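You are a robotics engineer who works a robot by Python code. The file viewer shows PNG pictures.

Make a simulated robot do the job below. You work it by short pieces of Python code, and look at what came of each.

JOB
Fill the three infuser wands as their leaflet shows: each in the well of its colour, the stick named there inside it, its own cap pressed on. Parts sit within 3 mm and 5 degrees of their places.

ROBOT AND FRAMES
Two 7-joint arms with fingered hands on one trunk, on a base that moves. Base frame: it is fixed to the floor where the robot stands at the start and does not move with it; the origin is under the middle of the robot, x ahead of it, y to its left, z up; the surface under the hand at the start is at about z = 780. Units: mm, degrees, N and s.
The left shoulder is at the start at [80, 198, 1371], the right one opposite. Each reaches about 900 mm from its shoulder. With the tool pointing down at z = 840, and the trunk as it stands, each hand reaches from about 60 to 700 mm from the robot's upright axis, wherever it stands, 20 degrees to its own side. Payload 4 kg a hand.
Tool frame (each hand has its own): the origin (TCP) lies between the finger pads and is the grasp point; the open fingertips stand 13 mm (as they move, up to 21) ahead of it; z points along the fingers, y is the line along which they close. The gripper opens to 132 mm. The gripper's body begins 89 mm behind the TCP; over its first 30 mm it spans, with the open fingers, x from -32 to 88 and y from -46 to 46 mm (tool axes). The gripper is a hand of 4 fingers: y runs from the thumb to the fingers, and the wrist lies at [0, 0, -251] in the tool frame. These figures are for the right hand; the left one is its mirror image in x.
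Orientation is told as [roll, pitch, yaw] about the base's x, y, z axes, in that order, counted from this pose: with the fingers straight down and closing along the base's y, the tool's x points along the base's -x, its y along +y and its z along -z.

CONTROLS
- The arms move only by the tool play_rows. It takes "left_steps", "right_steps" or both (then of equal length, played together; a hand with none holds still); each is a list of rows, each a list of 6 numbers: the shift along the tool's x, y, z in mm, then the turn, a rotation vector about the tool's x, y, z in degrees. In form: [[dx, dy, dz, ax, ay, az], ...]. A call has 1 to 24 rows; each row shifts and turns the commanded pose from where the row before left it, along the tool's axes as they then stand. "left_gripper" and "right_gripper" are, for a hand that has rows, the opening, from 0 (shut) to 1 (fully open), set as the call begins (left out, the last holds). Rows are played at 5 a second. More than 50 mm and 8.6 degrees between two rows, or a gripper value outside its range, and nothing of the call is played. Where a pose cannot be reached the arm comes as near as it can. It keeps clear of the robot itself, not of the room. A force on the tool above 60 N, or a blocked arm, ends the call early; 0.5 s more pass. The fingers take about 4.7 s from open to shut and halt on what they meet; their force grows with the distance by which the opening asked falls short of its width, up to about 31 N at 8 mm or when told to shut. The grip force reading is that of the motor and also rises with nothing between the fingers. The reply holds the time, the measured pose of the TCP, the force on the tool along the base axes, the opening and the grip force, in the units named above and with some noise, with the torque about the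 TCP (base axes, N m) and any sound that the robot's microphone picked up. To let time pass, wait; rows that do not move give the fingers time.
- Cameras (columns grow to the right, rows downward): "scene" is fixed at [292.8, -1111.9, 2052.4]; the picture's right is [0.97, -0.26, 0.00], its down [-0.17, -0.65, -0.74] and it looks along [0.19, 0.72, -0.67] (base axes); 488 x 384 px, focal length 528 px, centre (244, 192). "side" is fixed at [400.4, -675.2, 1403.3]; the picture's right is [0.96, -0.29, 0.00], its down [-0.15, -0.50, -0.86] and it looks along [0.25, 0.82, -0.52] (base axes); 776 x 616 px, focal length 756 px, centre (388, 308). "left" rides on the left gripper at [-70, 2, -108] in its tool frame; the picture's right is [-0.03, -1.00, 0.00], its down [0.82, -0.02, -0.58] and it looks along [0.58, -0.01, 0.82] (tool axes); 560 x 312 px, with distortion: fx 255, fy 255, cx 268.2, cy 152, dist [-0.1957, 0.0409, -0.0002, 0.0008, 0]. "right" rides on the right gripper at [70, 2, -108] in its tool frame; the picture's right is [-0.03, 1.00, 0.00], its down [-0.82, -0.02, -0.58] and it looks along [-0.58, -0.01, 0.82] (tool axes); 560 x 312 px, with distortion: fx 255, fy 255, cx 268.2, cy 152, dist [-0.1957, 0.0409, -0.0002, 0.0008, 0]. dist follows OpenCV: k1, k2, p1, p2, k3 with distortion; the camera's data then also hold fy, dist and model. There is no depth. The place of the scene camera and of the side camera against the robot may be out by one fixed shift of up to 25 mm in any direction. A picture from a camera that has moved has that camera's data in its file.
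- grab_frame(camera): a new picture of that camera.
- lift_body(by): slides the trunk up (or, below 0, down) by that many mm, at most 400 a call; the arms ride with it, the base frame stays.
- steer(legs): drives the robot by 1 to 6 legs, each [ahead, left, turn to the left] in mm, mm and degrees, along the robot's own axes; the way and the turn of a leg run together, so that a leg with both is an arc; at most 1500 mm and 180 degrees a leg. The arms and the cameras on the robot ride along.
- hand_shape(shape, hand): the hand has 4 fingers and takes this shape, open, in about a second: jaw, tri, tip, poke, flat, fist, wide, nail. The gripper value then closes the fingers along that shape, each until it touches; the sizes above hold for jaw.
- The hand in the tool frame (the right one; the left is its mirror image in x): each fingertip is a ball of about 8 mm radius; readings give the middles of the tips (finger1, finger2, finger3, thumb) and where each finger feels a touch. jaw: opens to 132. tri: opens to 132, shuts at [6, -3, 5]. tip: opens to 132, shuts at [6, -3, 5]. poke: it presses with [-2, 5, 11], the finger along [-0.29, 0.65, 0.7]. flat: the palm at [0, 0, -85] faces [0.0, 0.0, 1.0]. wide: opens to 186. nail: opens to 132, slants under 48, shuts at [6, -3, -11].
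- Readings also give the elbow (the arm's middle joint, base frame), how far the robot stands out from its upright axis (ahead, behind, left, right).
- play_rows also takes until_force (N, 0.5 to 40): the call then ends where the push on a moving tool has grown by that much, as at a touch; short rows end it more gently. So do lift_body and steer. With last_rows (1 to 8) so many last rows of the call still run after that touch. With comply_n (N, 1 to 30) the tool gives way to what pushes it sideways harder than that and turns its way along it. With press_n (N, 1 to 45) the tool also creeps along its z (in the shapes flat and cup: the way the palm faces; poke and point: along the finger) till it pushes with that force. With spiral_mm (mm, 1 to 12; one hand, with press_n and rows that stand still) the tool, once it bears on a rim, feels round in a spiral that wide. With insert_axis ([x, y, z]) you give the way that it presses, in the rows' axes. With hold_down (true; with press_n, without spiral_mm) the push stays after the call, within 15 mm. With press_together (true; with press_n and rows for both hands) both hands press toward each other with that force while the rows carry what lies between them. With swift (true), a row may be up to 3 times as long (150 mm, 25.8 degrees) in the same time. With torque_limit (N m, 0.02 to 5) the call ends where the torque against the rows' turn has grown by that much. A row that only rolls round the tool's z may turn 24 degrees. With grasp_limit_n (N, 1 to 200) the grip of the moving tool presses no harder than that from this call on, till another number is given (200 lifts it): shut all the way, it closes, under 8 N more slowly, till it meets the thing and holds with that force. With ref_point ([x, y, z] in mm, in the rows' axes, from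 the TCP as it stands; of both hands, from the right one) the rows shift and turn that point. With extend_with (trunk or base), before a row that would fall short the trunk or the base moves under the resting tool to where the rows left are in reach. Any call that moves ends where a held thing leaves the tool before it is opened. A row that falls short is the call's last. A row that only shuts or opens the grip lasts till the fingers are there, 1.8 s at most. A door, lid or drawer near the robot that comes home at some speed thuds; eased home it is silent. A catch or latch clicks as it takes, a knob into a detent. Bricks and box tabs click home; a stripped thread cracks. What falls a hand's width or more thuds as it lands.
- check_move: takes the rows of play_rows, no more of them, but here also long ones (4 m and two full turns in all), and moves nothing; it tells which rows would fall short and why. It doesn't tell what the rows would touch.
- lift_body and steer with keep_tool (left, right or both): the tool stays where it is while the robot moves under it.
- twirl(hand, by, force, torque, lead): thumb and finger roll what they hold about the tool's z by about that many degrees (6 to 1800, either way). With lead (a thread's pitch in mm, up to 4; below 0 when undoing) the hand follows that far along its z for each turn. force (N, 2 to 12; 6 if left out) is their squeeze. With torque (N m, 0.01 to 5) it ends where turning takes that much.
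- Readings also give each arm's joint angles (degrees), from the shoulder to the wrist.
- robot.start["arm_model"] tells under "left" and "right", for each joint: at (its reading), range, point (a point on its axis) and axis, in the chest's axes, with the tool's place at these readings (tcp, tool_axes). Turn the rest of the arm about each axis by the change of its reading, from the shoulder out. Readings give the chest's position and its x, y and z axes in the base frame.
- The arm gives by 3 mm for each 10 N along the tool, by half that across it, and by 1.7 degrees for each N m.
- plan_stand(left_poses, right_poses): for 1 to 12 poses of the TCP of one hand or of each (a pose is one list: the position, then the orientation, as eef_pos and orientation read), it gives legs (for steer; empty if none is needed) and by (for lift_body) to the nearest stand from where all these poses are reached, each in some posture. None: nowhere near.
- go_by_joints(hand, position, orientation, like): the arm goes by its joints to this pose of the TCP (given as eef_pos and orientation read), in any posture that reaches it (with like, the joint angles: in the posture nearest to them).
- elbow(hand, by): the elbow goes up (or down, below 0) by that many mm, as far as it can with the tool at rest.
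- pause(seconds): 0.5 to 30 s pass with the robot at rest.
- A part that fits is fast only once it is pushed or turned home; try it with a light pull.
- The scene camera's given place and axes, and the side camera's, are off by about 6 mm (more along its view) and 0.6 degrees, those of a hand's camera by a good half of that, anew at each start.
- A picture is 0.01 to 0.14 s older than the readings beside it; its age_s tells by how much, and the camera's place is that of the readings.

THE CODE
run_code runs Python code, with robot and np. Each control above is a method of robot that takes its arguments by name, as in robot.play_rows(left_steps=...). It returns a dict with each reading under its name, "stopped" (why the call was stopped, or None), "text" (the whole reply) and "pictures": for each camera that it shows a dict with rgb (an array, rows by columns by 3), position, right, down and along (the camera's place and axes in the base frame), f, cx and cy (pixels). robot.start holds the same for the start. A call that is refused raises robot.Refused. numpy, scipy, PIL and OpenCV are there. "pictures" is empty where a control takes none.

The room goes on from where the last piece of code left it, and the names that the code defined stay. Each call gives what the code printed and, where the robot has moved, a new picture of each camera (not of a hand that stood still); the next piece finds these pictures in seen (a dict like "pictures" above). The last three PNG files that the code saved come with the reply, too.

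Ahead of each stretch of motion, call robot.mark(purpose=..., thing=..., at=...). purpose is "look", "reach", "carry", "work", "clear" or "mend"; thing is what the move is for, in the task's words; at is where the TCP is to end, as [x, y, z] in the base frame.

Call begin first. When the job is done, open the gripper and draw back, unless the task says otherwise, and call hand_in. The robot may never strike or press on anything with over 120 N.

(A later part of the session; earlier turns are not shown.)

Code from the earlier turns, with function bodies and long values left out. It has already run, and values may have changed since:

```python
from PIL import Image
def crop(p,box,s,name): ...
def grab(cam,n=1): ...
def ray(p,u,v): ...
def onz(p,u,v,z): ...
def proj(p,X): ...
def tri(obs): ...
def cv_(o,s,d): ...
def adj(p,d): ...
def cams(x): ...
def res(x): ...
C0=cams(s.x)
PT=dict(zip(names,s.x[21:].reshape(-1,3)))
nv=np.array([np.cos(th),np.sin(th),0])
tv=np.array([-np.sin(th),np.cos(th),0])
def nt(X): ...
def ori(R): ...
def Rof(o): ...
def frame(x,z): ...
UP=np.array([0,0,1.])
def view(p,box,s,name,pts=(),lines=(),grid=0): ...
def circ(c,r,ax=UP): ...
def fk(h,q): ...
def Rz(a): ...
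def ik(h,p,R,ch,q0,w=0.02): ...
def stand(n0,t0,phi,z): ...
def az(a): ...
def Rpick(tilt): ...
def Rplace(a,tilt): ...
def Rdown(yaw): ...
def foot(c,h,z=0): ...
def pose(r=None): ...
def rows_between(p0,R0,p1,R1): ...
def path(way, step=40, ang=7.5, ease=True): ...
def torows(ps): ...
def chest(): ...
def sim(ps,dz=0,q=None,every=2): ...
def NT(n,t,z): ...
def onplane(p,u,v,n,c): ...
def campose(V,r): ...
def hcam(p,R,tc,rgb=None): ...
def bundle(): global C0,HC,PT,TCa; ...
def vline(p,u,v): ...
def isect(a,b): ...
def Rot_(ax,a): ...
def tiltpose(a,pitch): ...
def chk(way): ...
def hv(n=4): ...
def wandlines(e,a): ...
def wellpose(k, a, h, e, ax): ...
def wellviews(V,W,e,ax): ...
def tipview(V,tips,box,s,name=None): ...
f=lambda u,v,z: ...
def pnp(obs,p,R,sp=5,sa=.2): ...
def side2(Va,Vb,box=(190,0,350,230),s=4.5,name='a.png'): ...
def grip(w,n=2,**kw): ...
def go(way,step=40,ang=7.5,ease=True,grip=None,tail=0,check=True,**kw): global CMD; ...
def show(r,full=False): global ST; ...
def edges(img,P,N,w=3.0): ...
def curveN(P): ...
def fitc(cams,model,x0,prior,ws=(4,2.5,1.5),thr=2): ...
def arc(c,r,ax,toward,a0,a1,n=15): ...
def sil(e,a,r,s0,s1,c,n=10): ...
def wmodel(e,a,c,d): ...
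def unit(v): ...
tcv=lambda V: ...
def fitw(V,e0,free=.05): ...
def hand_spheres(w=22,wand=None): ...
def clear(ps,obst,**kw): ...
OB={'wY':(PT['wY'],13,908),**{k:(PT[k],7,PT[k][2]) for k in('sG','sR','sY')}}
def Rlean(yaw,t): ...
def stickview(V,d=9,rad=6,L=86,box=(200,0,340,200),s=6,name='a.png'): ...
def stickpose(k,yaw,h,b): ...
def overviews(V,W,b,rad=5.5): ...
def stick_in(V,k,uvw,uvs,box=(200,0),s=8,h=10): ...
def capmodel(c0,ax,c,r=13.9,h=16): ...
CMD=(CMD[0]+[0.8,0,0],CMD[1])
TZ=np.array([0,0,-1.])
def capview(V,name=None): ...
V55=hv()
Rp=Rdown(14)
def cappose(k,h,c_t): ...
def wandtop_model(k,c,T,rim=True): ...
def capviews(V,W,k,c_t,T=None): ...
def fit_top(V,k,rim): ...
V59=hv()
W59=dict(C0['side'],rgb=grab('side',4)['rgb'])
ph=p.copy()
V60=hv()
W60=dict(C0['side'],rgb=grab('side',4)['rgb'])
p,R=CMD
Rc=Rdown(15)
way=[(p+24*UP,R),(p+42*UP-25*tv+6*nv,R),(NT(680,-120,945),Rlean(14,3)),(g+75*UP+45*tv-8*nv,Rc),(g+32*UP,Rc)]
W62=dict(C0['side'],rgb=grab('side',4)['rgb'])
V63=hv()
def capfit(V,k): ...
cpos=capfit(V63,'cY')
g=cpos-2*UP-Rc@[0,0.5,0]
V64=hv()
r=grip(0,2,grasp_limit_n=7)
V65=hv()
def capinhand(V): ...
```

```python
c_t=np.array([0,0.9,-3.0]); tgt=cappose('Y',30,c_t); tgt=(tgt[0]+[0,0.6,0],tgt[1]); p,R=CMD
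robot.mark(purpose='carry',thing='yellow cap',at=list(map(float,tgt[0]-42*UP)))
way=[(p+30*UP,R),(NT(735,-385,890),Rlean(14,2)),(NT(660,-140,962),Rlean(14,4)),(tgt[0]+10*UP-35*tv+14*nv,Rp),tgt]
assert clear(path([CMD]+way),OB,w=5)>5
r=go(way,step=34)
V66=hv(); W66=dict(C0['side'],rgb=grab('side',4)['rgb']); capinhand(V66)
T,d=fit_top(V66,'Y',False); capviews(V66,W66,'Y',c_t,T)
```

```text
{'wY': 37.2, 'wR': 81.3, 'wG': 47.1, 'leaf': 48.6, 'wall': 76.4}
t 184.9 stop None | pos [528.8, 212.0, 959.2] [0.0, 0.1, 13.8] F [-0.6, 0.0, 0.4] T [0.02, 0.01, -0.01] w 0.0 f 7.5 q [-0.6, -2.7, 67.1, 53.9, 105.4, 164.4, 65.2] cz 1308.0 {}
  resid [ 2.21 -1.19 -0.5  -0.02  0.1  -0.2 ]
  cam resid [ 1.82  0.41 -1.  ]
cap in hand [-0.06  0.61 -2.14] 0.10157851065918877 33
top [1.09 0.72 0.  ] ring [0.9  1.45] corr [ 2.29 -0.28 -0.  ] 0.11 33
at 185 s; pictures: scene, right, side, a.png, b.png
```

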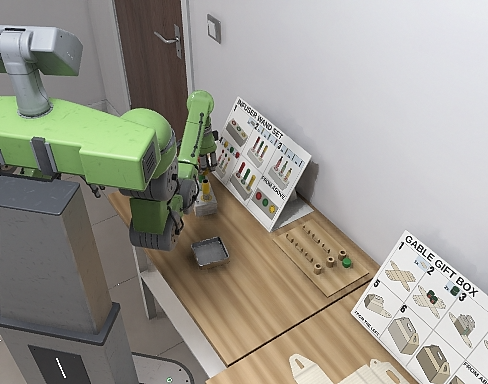

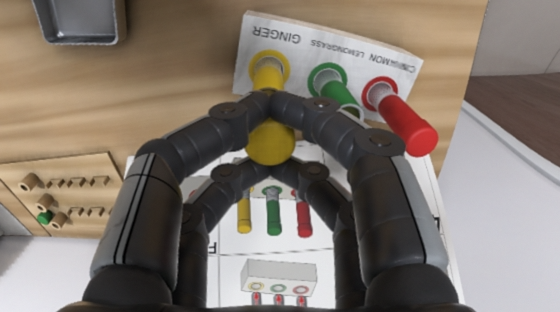

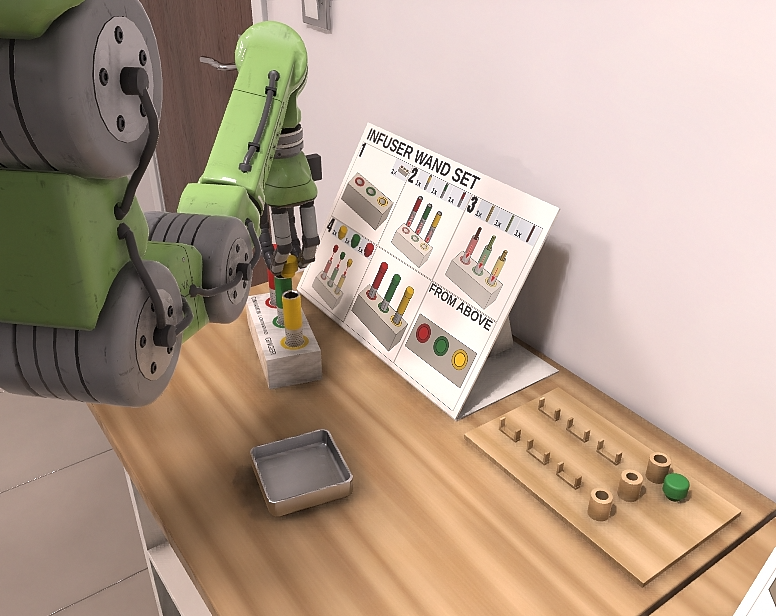

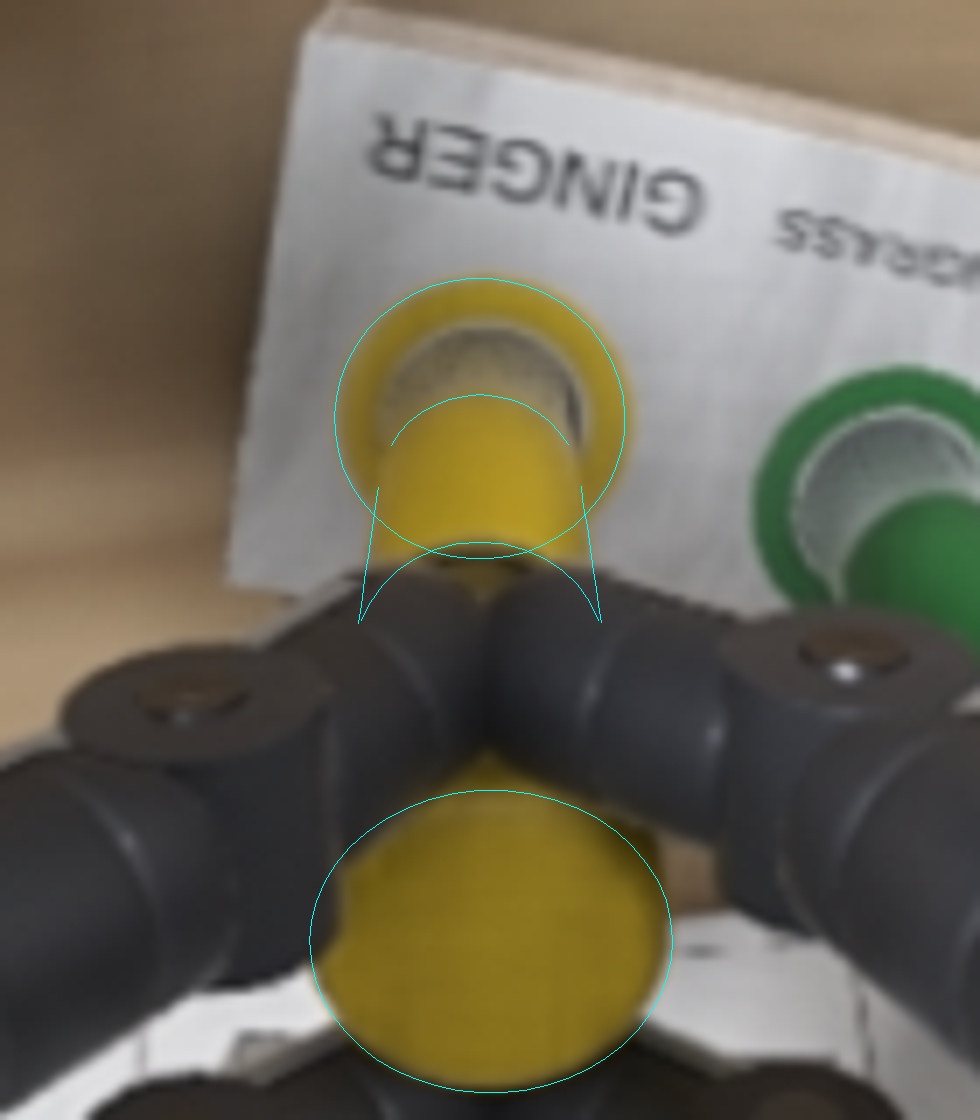

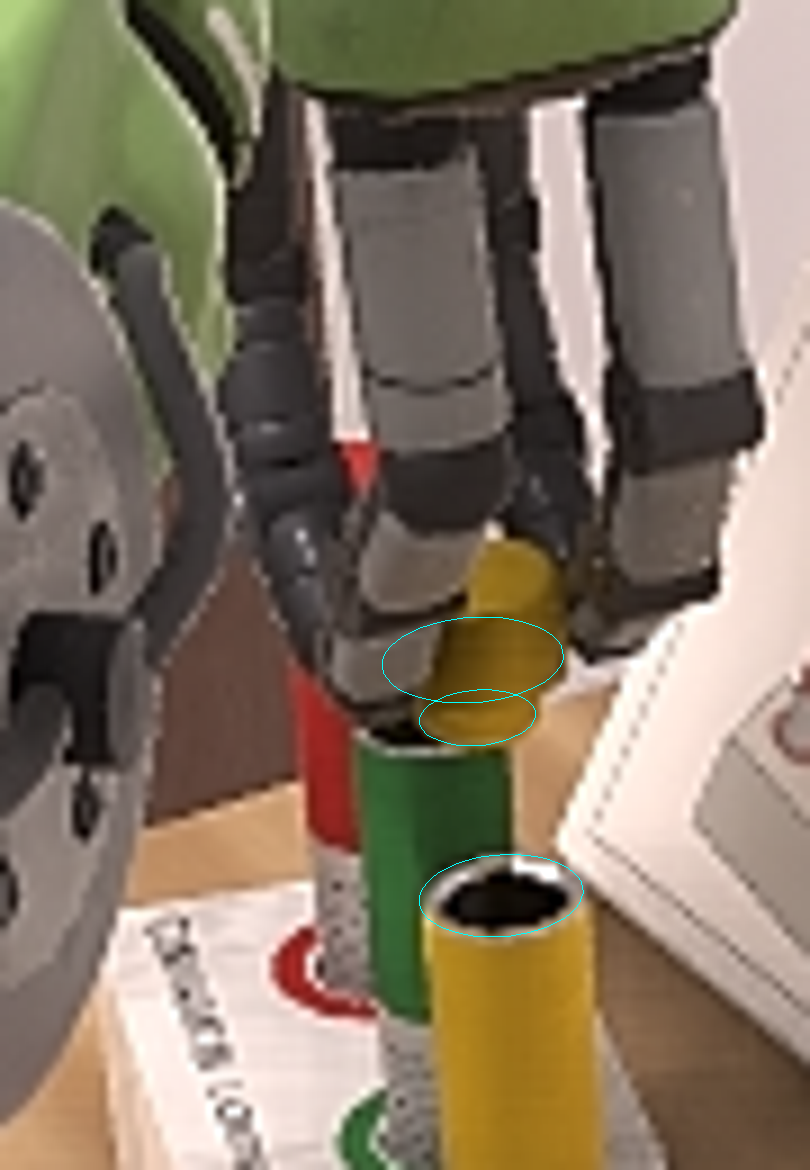

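```python
c_t=np.array([0,0.7,-3.0])
p,R=CMD; d=np.array([1.6,0,0])
r=go([(p+d-12*UP,R),(p+d-26*UP,R)],step=8,check=False)
V67=hv(); W67=dict(C0['side'],rgb=grab('side',4)['rgb']); T,d=fit_top(V67,'Y',False); crop(W67,(250,225,330,345),9,'c.png')
assert np.linalg.norm(d)<2
p,R=CMD; d=0.7*d
robot.mark(purpose='work',thing='yellow cap',at=list(map(float,p-16*UP)))
r=go([(p+d-3*UP,R),(p+d-16.5*UP,R)],step=1.3,until_force=10,check=False,ease=False,tail=3)
V68=hv(); W68=dict(C0['side'],rgb=grab('side',4)['rgb']); capinhand(V68); T,d=fit_top(V68,'Y',False); capviews(V68,W68,'Y',c_t,T)
```

```text
t 186.2 stop None | pos [529.4, 213.0, 934.0] [-0.1, 0.1, 13.8] F [-0.1, 0.3, -0.5] T [0.01, 0.0, 0.0] w 0.0 f 7.3 q [-0.4, -3.5, 64.3, 54.0, 115.3, 153.5, 74.9] cz 1309.3 {}
  resid [ 1.21 -0.19  0.3  -0.12  0.07 -0.2 ]
  cam resid [ 2.42 -0.39  1.1 ]
top [-0.56  0.79  0.  ] ring [-0.81  1.77] corr [-1.01 -0.02 -0.  ] 0.19 27
t 189.6 stop None | pos [530.0, 212.4, 916.4] [0.1, 0.1, 13.8] F [-0.2, -0.1, 2.4] T [-0.02, 0.02, 0.03] w 0.0 f 7.3 q [-0.4, -2.9, 59.7, 56.9, 118.0, 150.4, 77.6] cz 1309.2 {'right_mean force': [-0.02, 0.25, 2.74], 'heard': 'snap'}
  resid [ 2.52 -0.77 -0.8   0.07  0.12 -0.2 ]
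  cam resid [ 2.32 -0.38  1.1 ]
cap in hand [-0.08  0.43 -5.98] 0.11929800730471067 33
top [0.44 0.65 0.  ] ring [-0.6   1.66] corr [ 0.7  -0.14 -0.  ] 0.33 21
at 192 s; pictures: scene, right, side, c.png, a.png, b.png
```

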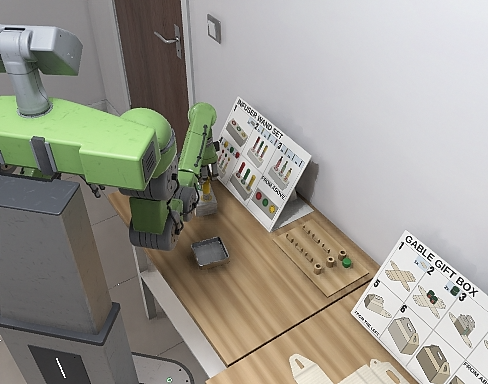

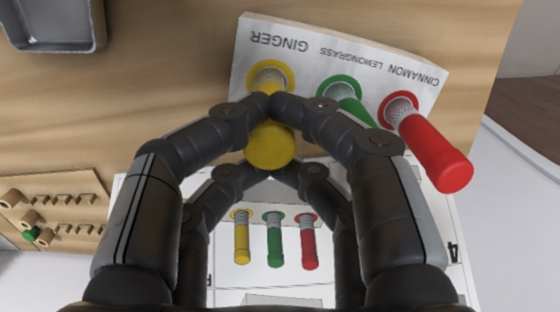

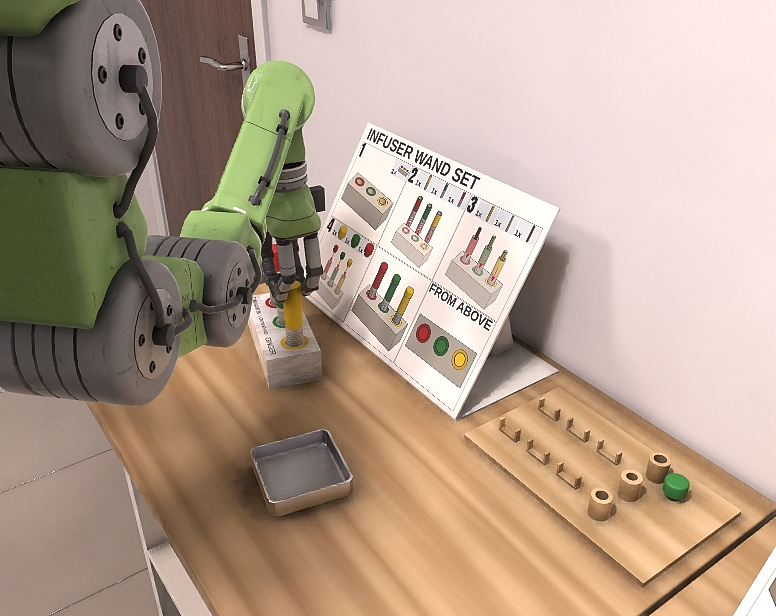

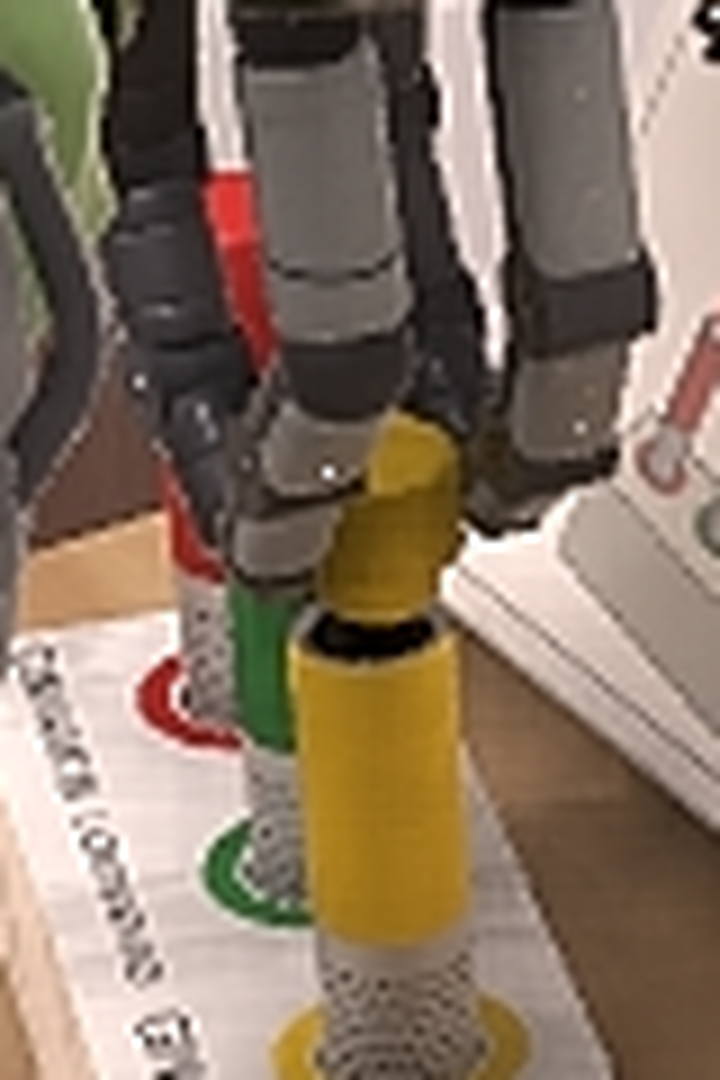

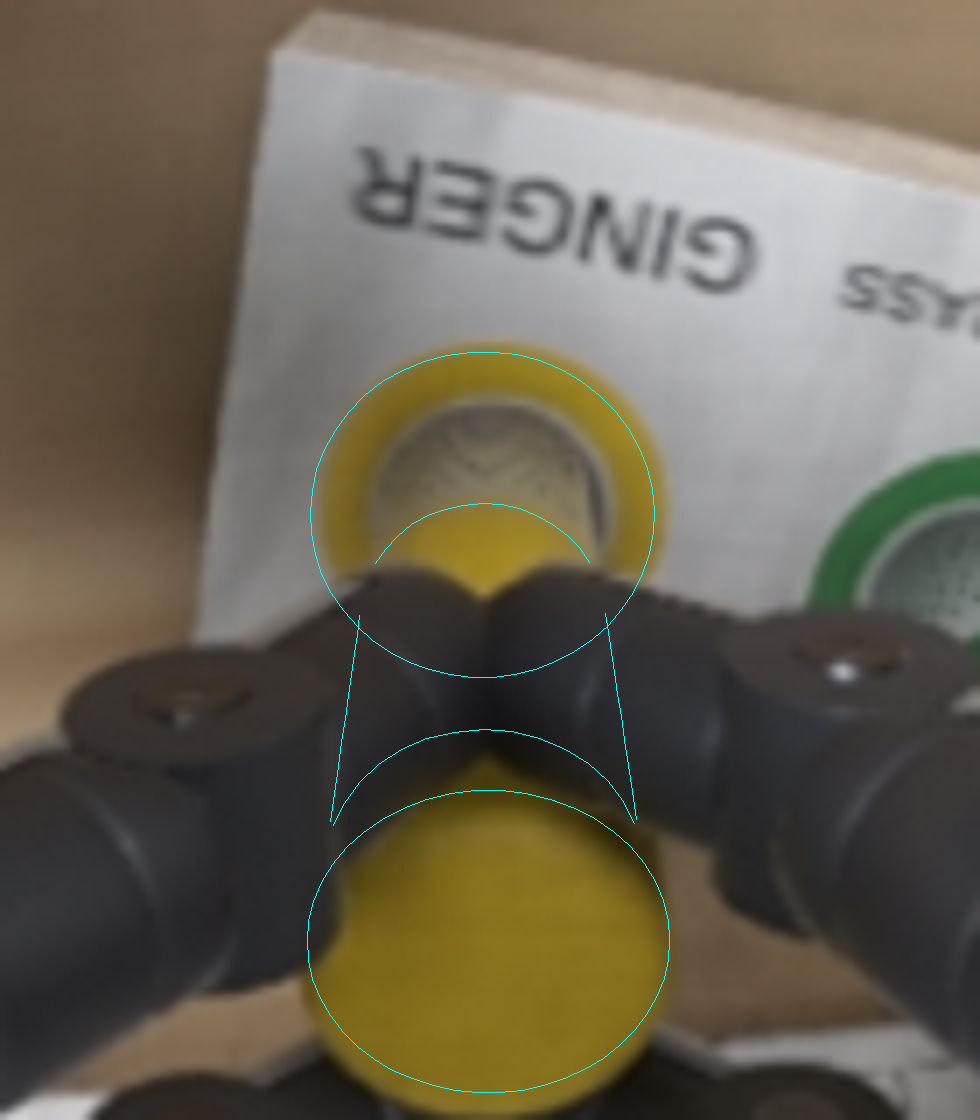

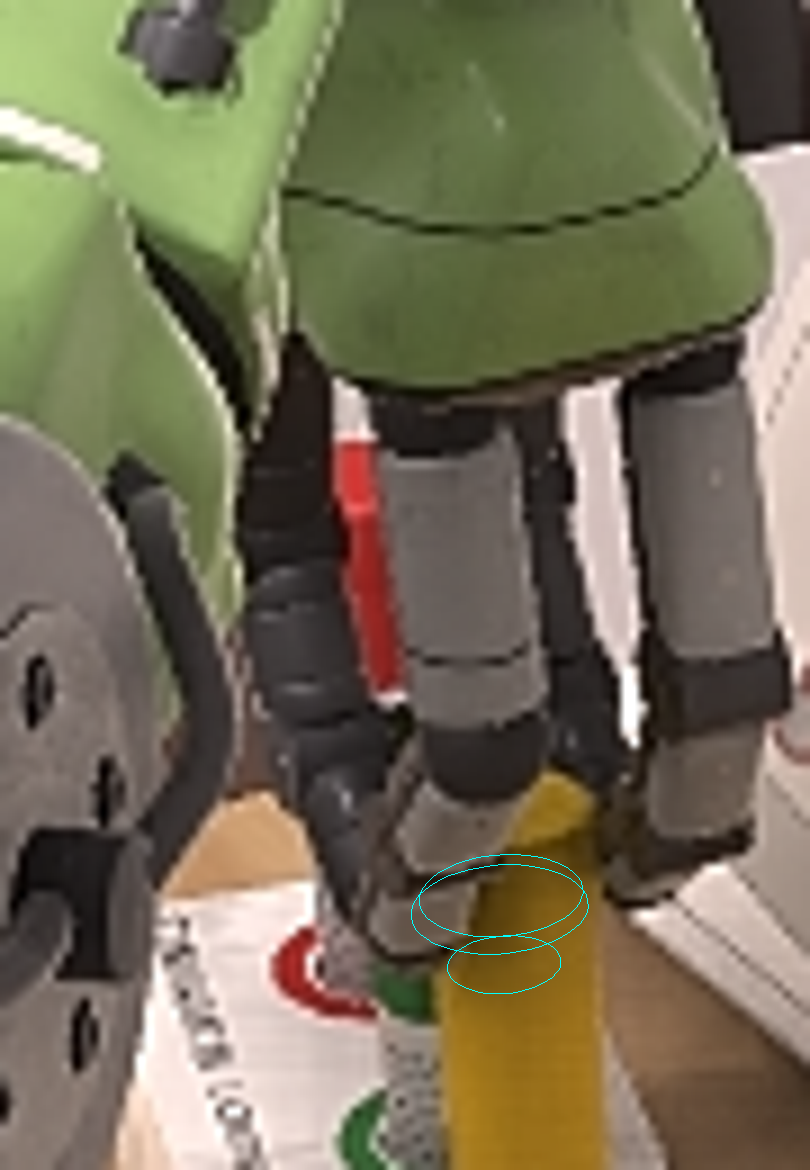

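```python
p,R=CMD; ph=p.copy()
r=go([(p+6*UP,R)],step=2.5,check=False,tail=2)
V69=hv(); W69=dict(C0['side'],rgb=grab('side',4)['rgb']); capinhand(V69)
side2(W68,W69,(265,260,325,360),11,'a.png')
```

```text
t 193.4 stop None | pos [528.8, 213.0, 922.7] [0.0, 0.1, 13.8] F [0.6, -0.9, -0.7] T [0.01, 0.01, 0.02] w 0.0 f 7.2 q [-0.4, -3.0, 61.0, 56.2, 117.0, 151.4, 76.7] cz 1309.2 {'right_mean force': [-0.55, 0.26, -0.52]}
  resid [ 1.32 -0.17 -0.5  -0.02  0.1  -0.2 ]
  cam resid [ 2.22  0.82 -1.7 ]
cap in hand [-0.05  0.35 -5.65] 0.10742004236324085 33
at 193 s; pictures: scene, right, side, a.png
```

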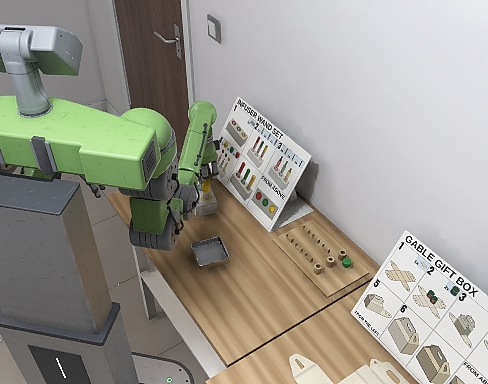

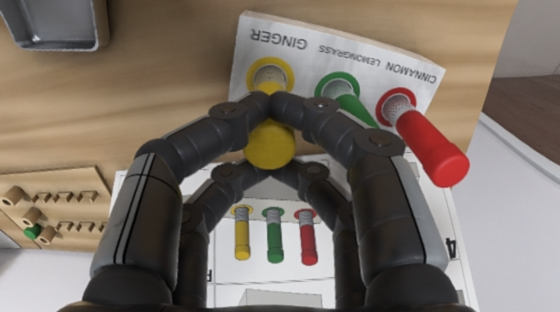

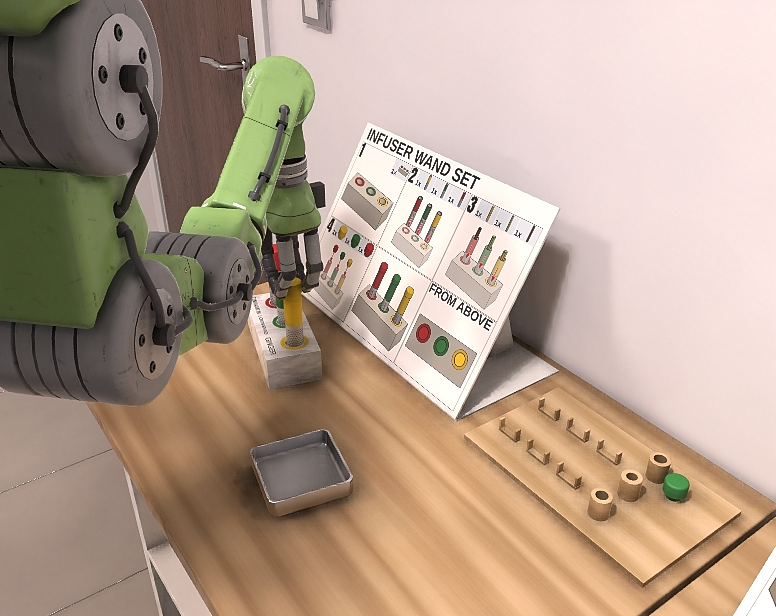

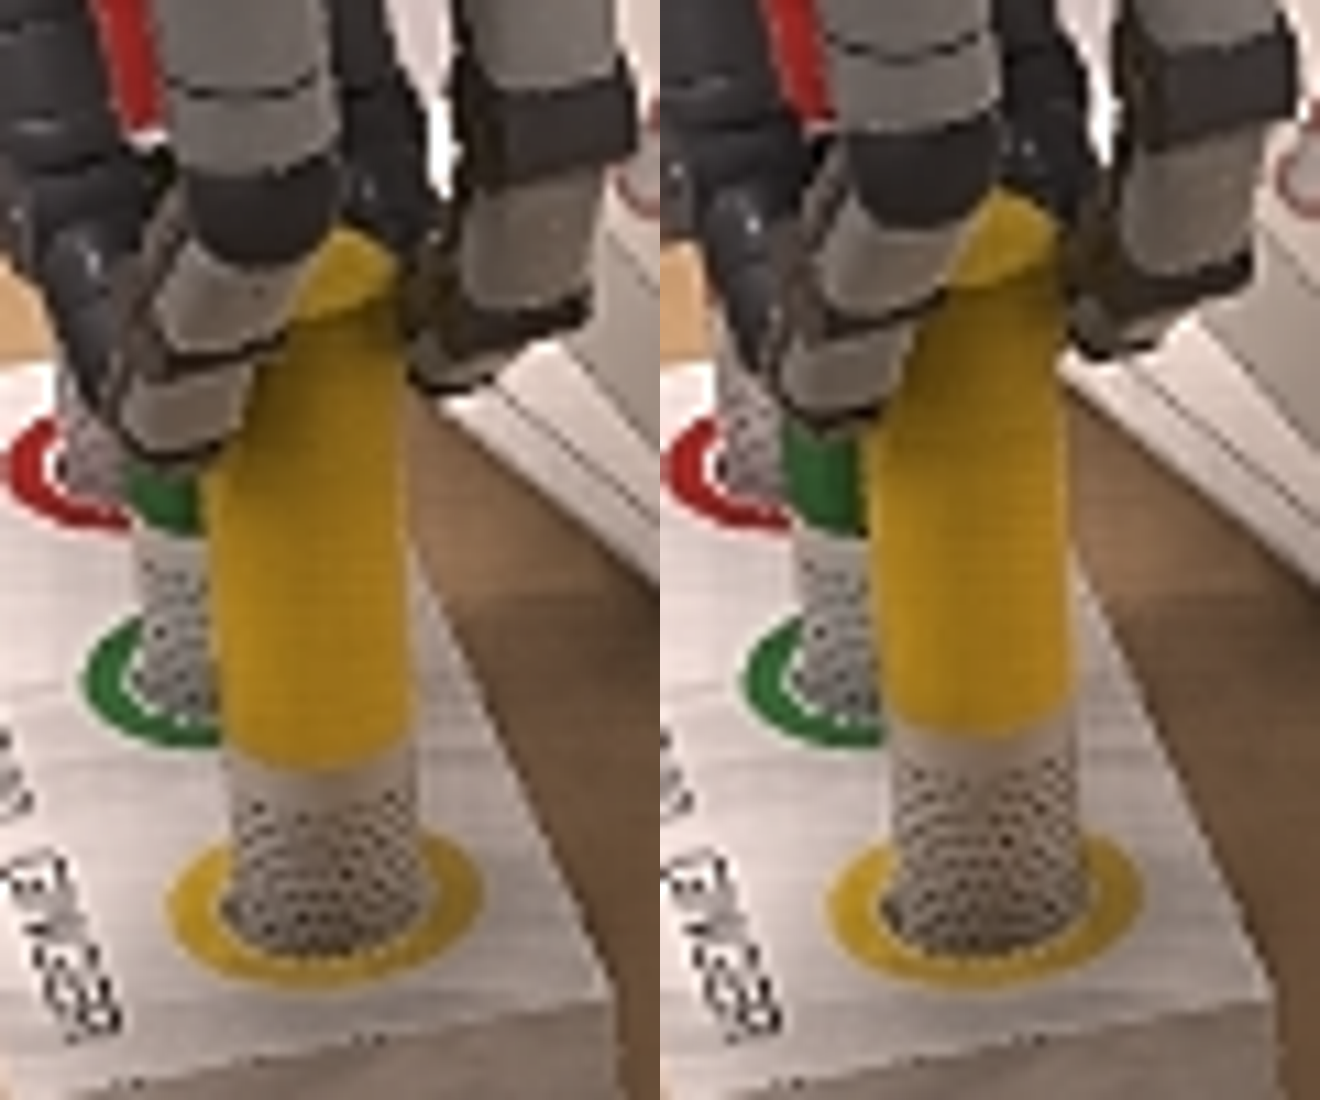

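```python
p,R=CMD
r=go([(ph+0.5*UP,R)],step=2.5,check=False)
robot.mark(purpose='clear',thing='yellow cap',at=list(map(float,ph+35*UP)))
r=grip(18,1)
V70=hv()
OB['wY']=(PT['wY'],13.3,924)
p,R=CMD; Rc=Rdown(1); g=PT['cG']-1*UP-Rc@[0,0.8,0]
way=[(p+24*UP,R),(p+38*UP-25*tv+12*nv,R),(NT(690,-200,935),Rlean(8,3)),(g+75*UP+35*tv-14*nv,Rc),(g+30*UP,Rc)]
clear(path([CMD]+way,30),OB,w=18)
r=go(way[:1],step=12,check=False)
V71=hv(); W71=dict(C0['side'],rgb=grab('side',4)['rgb']); crop(W71,(240,215,330,365),8,'b.png')
robot.mark(purpose='reach',thing='green cap',at=list(map(float,g)))
r=go(way[1:],step=36,grip=14.5); print(r['right_fingertips'])
V72=hv(); cpos=capfit(V72,'cG')
```

```text
t 194.4 stop None | pos [529.4, 212.8, 917.8] [0.0, 0.1, 13.8] F [0.4, -0.1, -1.0] T [0.04, -0.02, -0.04] w 0.0 f 6.6 q [-0.3, -2.8, 59.7, 56.9, 117.8, 150.5, 77.4] cz 1309.3 {}
  resid [ 1.92 -0.37  0.1  -0.02  0.1  -0.2 ]
t 195.6 stop None | pos [529.5, 212.7, 917.9] [0.0, 0.1, 13.8] F [0.6, -0.1, -0.4] T [-0.02, 0.0, -0.02] w 19.1 f 0.1 q [-0.3, -2.8, 59.7, 56.9, 117.8, 150.5, 77.4] cz 1309.3 {'right_mean force': [-0.09, -0.02, -0.14]}
  tips [[17.9, 17.8, 4.5], [-17.8, 18.3, 5.8], [-17.8, -17.0, 4.8], [18.2, -16.9, 4.5]]
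  cam resid [ 2.42  1.22 -1.1 ]
{'wY': 1.3, 'wR': 59.2, 'wG': 17.7, 'leaf': 30.7, 'wall': 32.5}
t 196.5 stop None | pos [528.9, 213.3, 942.7] [0.0, 0.1, 13.8] F [-0.3, 0.8, -0.7] T [0.0, 0.0, 0.01] w 18.9 f 0.1 q [-0.4, -3.6, 65.6, 53.5, 113.9, 155.1, 73.5] cz 1309.2 {}
  resid [ 1.42  0.13  1.   -0.02  0.1  -0.2 ]
  cam resid [ 1.72  0.82 -0.2 ]
t 200.5 stop None | pos [891.4, -165.5, 839.8] [0.2, 0.3, 1.1] F [-0.3, -0.9, 1.3] T [0.01, 0.02, -0.01] w 12.0 f 0.1 q [60.9, 33.7, 24.6, 35.0, 142.4, 114.3, 53.4] cz 1309.6 {}
  resid [ 0.82 -2.23 -1.2   0.19  0.3   0.1 ]
[[17.8, 14.9, 5.2], [-18.2, 15.4, 6.0], [-18.5, -15.9, 6.1], [18.3, -14.8, 6.1]]
  cam resid [ 0.44 -1.21 -0.4 ]
cap off [0.62 1.28] 0.30664340532429296 29
at 200 s; pictures: scene, right, side, b.png, a.png
```

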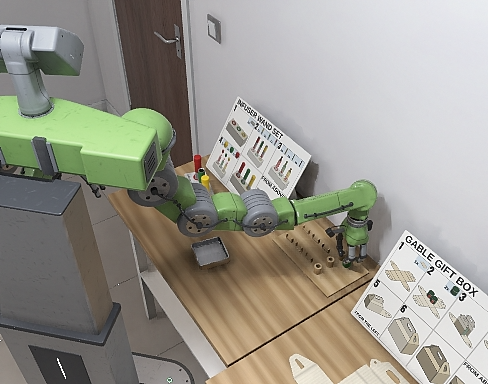

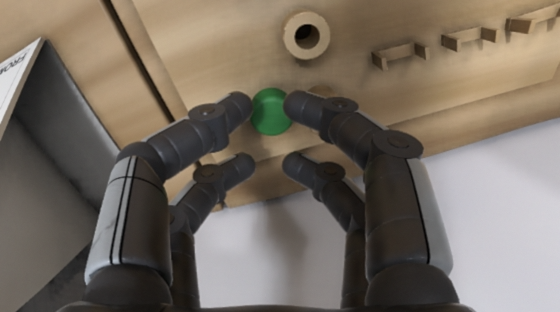

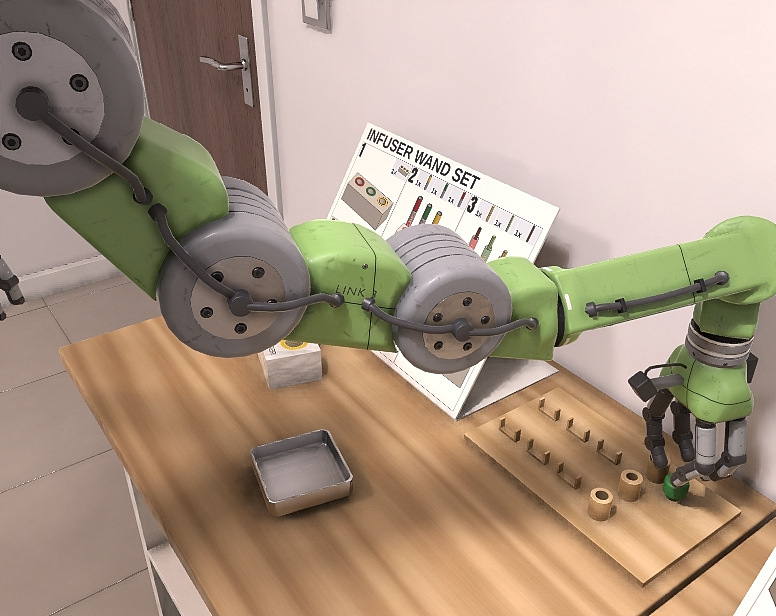

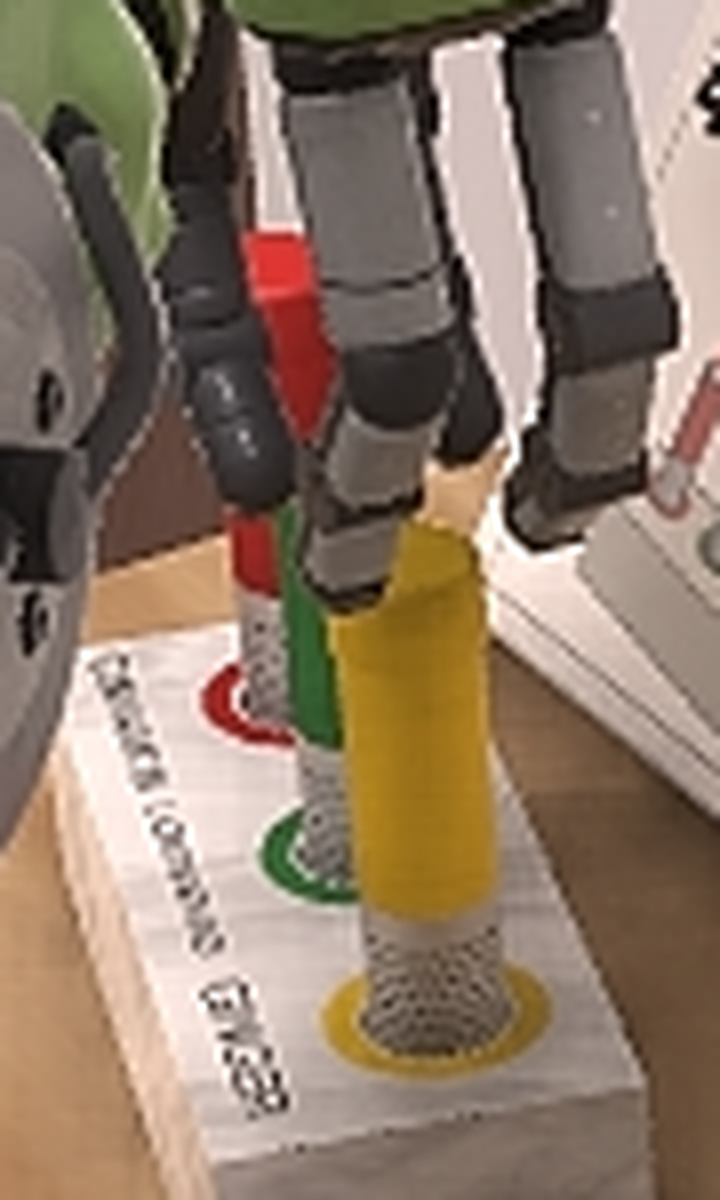

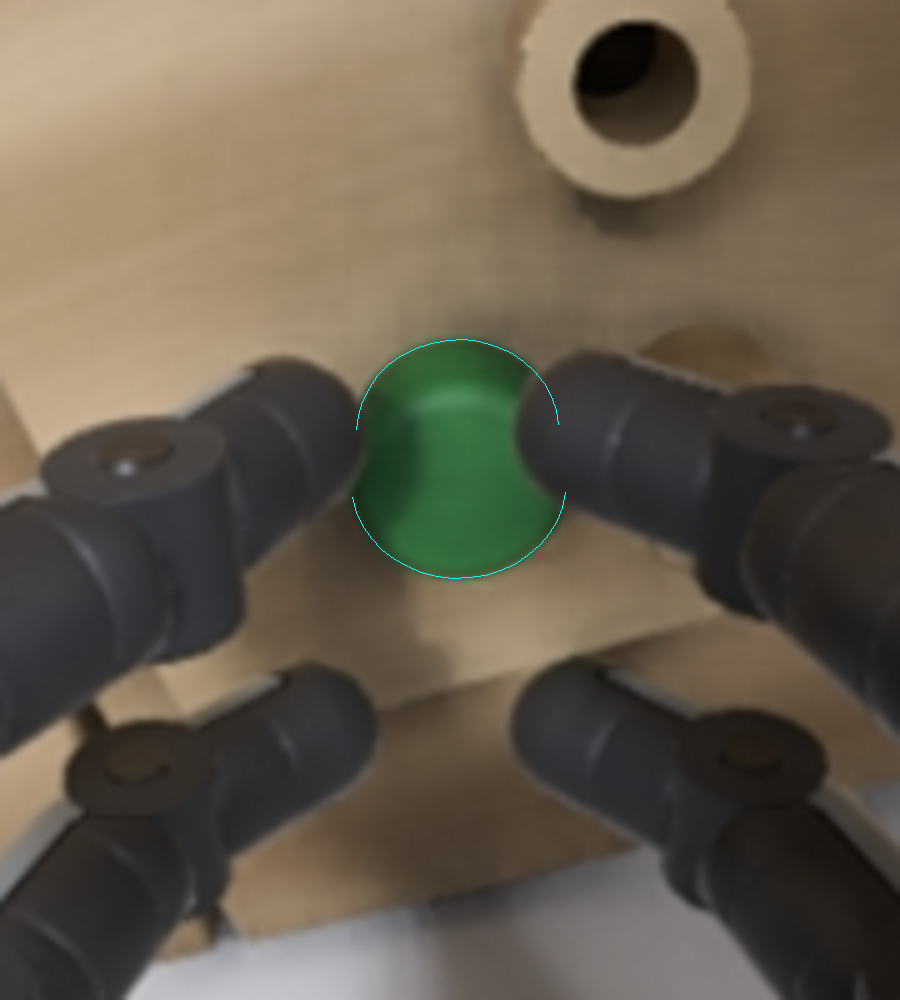

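```python
g=g+[-0.2,1.5,0]
r=go([(g+14*UP,Rc)],step=7,check=False)
V73=hv(); cpos=capfit(V73,'cG'); d=(cpos-Rc@[0,0.4,0]-g)*[1,1,0]; print('d',d)
assert np.linalg.norm(d)<2
g=g+0.7*d
r=go([(g+10*UP,Rc),(g,Rc)],step=3.5,until_force=3,check=False)
V74=hv(); capview(V74,'b.png')
```

```text
t 201.8 stop None | pos [891.3, -165.5, 825.1] [0.0, 0.0, 1.0] F [-0.3, 0.3, 0.4] T [-0.02, 0.03, 0.0] w 12.0 f 0.0 q [60.8, 34.8, 21.7, 34.4, 144.1, 110.7, 55.3] cz 1309.6 {}
  resid [ 0.92 -3.73  0.1   0.    0.    0.  ]
  cam resid [ 2.34 -2.91 -0.3 ]
cap off [-0.53  2.13] 0.32228792064801204 28
d [-0.34  1.03  0.  ]
t 203.5 stop None | pos [893.5, -162.4, 810.9] [0.1, 0.1, 1.1] F [-2.5, -0.8, 0.7] T [0.08, 0.01, 0.05] w 12.4 f 0.1 q [60.5, 36.3, 18.9, 33.4, 145.8, 107.5, 57.1] cz 1309.6 {'right_touch': [[11.6, 28.3, -4.6], [-11.9, 31.8, -5.2], None, None]}
  resid [ 3.35 -1.35 -0.1   0.1   0.1   0.1 ]
  cam resid [ 3.78 -1.03  0.6 ]
at 203 s; pictures: scene, right, side, a.png, b.png
```

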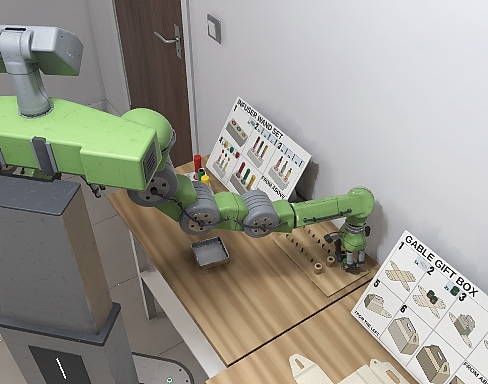

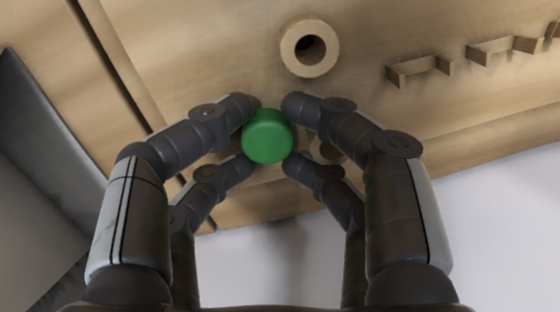

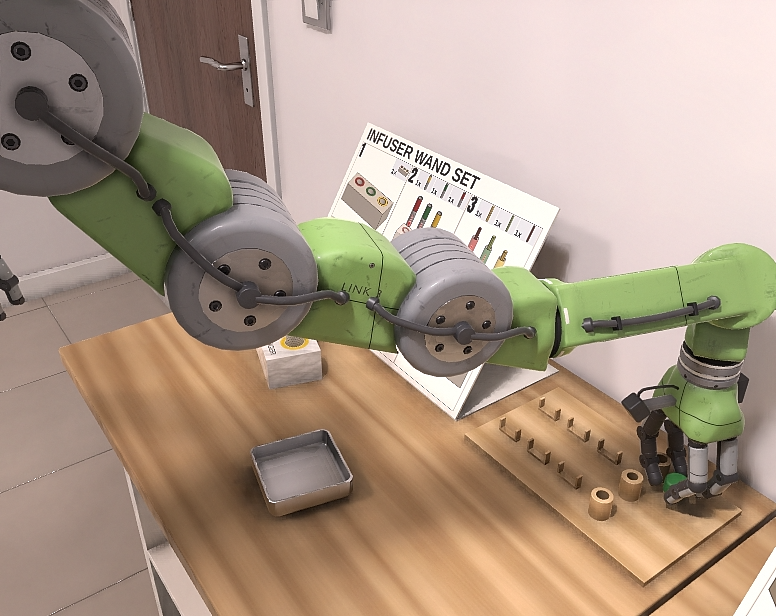

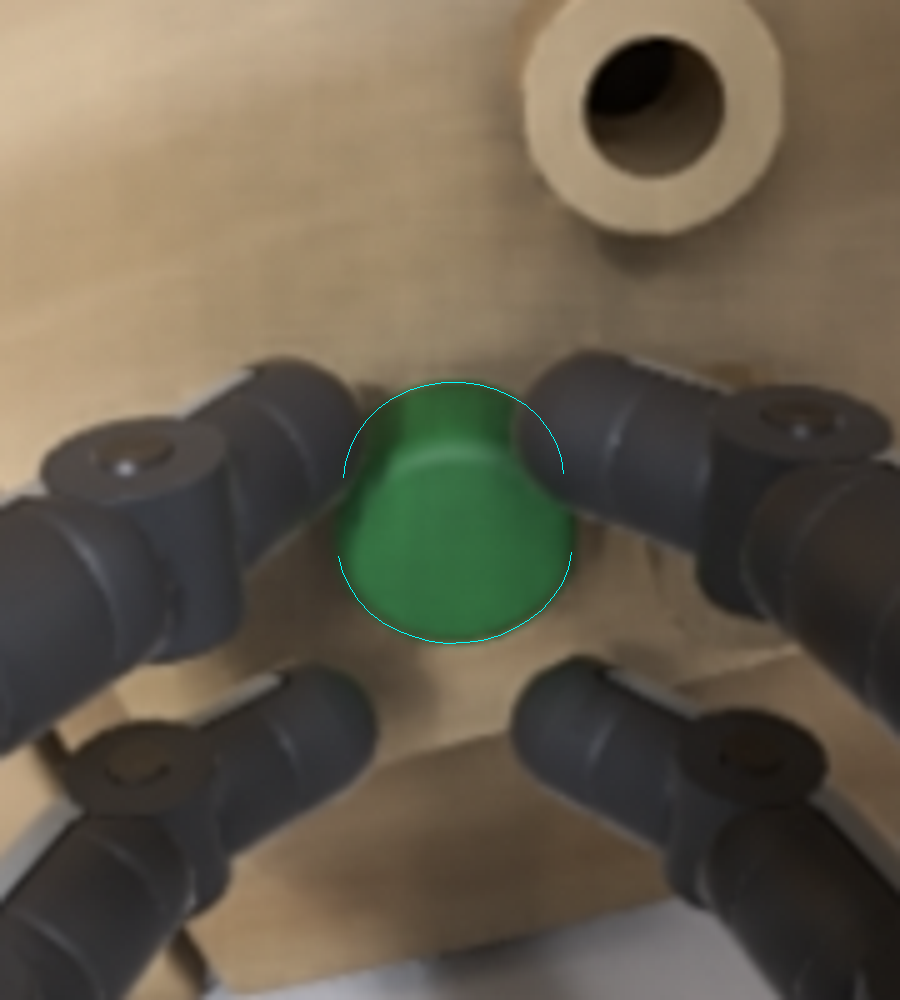

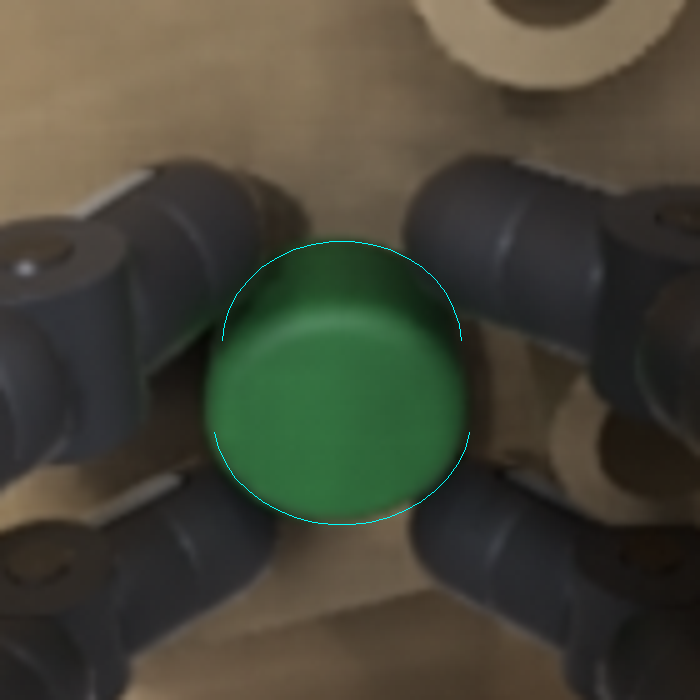

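```python
r=grip(0,2,grasp_limit_n=7)
V75=hv(); c_t=capinhand(V75)
Image.fromarray(np.hstack([capview(V74),capview(V75)])).save('a.png')
```

```text
t 205.2 stop None | pos [890.8, -161.6, 812.5] [0.0, 0.1, 1.0] F [0.8, 0.6, 0.1] T [0.01, -0.01, 0.0] w 0.1 f 4.9 q [60.5, 35.3, 19.8, 34.2, 145.4, 108.1, 56.9] cz 1309.5 {'right_mean force': [-0.56, -0.1, 0.5], 'right_touch': [None, [-11.7, 27.8, -4.3], None, None]}
  tips [[18.6, 7.1, 6.2], [-18.0, 6.4, 5.9], [-18.0, -5.5, 4.8], [19.4, -4.8, 4.3]]
  cam resid [ 1.38 -0.53  1.1 ]
cap in hand [-0.07  0.44 -1.73] 0.19017225091985318 33
at 205 s; pictures: scene, right, side, a.png
```

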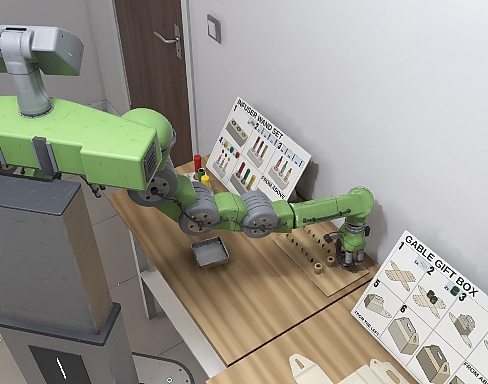

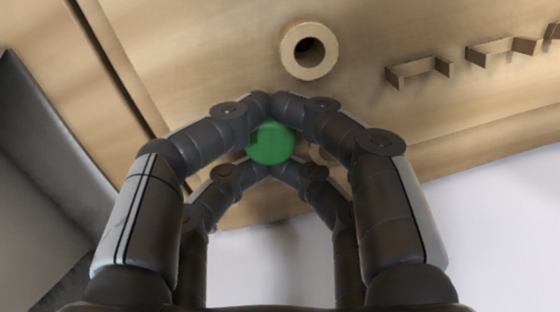

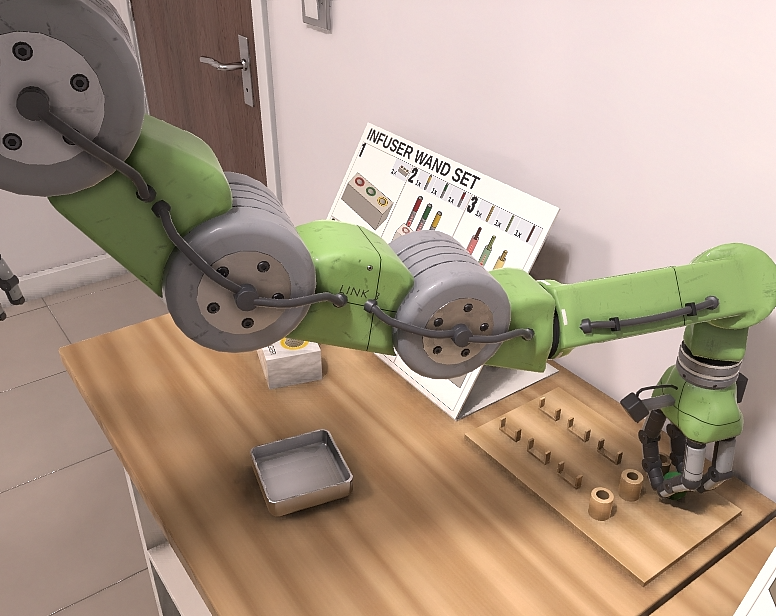

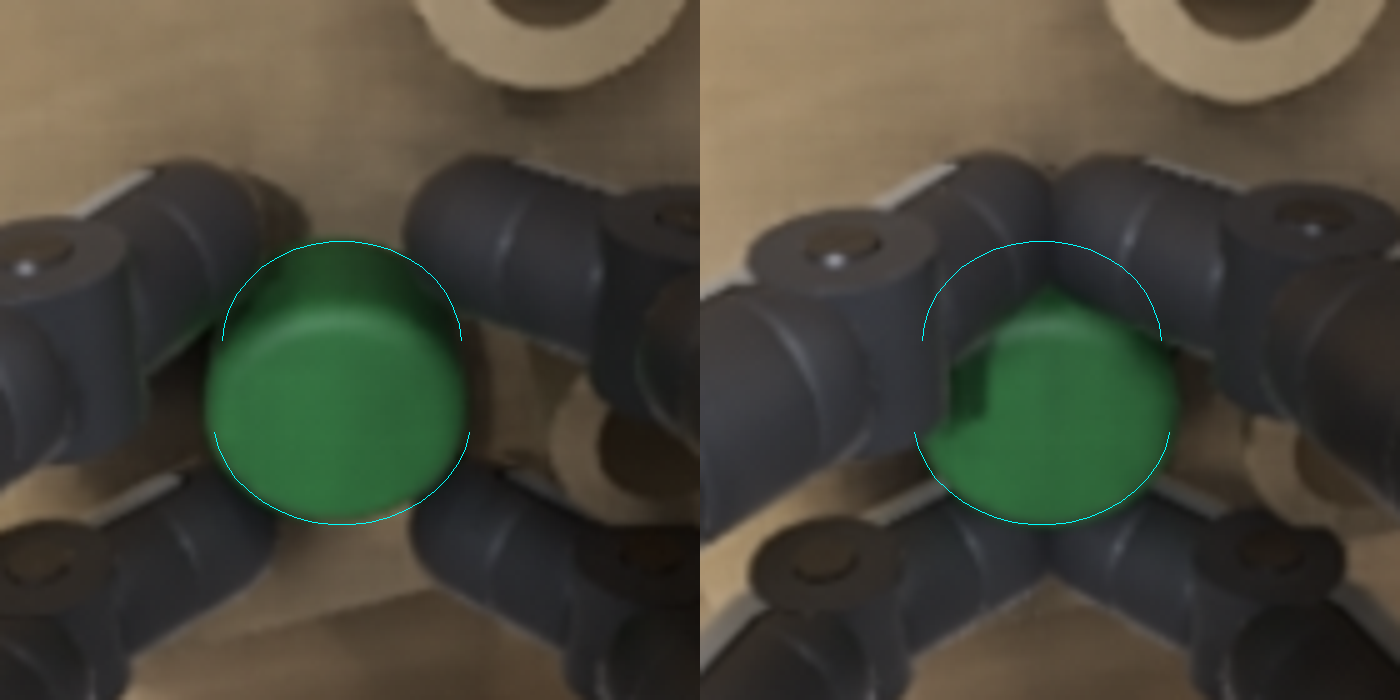

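```python
c_t=np.array([0,0.5,-2.5]); tgt=cappose('G',30,c_t); tgt=(tgt[0]+[0.3,0.8,0],tgt[1]); p,R=CMD
robot.mark(purpose='carry',thing='green cap',at=list(map(float,tgt[0]-42*UP)))
r=go([(p+16*UP-[0,1.5,0],R)],step=5,check=False)
V76=hv(); x=capinhand(V76); capview(V76,'c.png'); assert abs(x[2]+1.7)<1
way=[(p+40*UP-[3,2,0],R),(NT(765,-375,895),Rlean(4,2)),(NT(675,-110,968),Rlean(12,4)),(tgt[0]+12*UP-32*tv+18*nv,Rp),tgt]
assert clear(path([CMD]+way),OB,w=5)>5
r=go(way,step=34)
V77=hv(); W77=dict(C0['side'],rgb=grab('side',4)['rgb']); c_t[1]=capinhand(V77)[1]
T,d=fit_top(V77,'G',False); capviews(V77,W77,'G',c_t,T)
```

```text
t 206.6 stop None | pos [892.3, -163.6, 828.2] [0.0, 0.1, 1.0] F [0.1, -0.3, 0.3] T [-0.01, 0.03, -0.02] w 0.1 f 4.5 q [60.6, 34.3, 22.4, 35.0, 143.6, 111.7, 55.0] cz 1309.6 {}
  resid [ 2.15 -1.05  1.2  -0.    0.1   0.  ]
  cam resid [ 1.48 -1.03  0.8 ]
cap in hand [ 0.17  0.66 -2.12] 0.17942337855360435 33
{'wY': 31.7, 'wR': 35.5, 'wG': 37.7, 'leaf': 30.5, 'wall': 33.5}
t 211.5 stop None | pos [527.5, 273.6, 959.8] [-0.1, 0.1, 13.8] F [0.2, 0.3, -0.3] T [0.0, -0.01, 0.01] w 0.1 f 4.6 q [-3.7, 15.8, 47.5, 54.2, 108.0, 161.5, 71.0] cz 1308.5 {}
  resid [ 1.98  1.97 -0.4  -0.12  0.07 -0.2 ]
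  cam resid [1.38 3.46 0.2 ]
cap in hand [-0.08  0.45 -1.86] 0.17351965609267928 32
top [-0.1  -0.03  0.  ] ring [-0.74 -0.07] corr [ 0.78 -1.18 -0.  ] 0.12 31
at 212 s; pictures: scene, right, side, c.png, a.png, b.png
```

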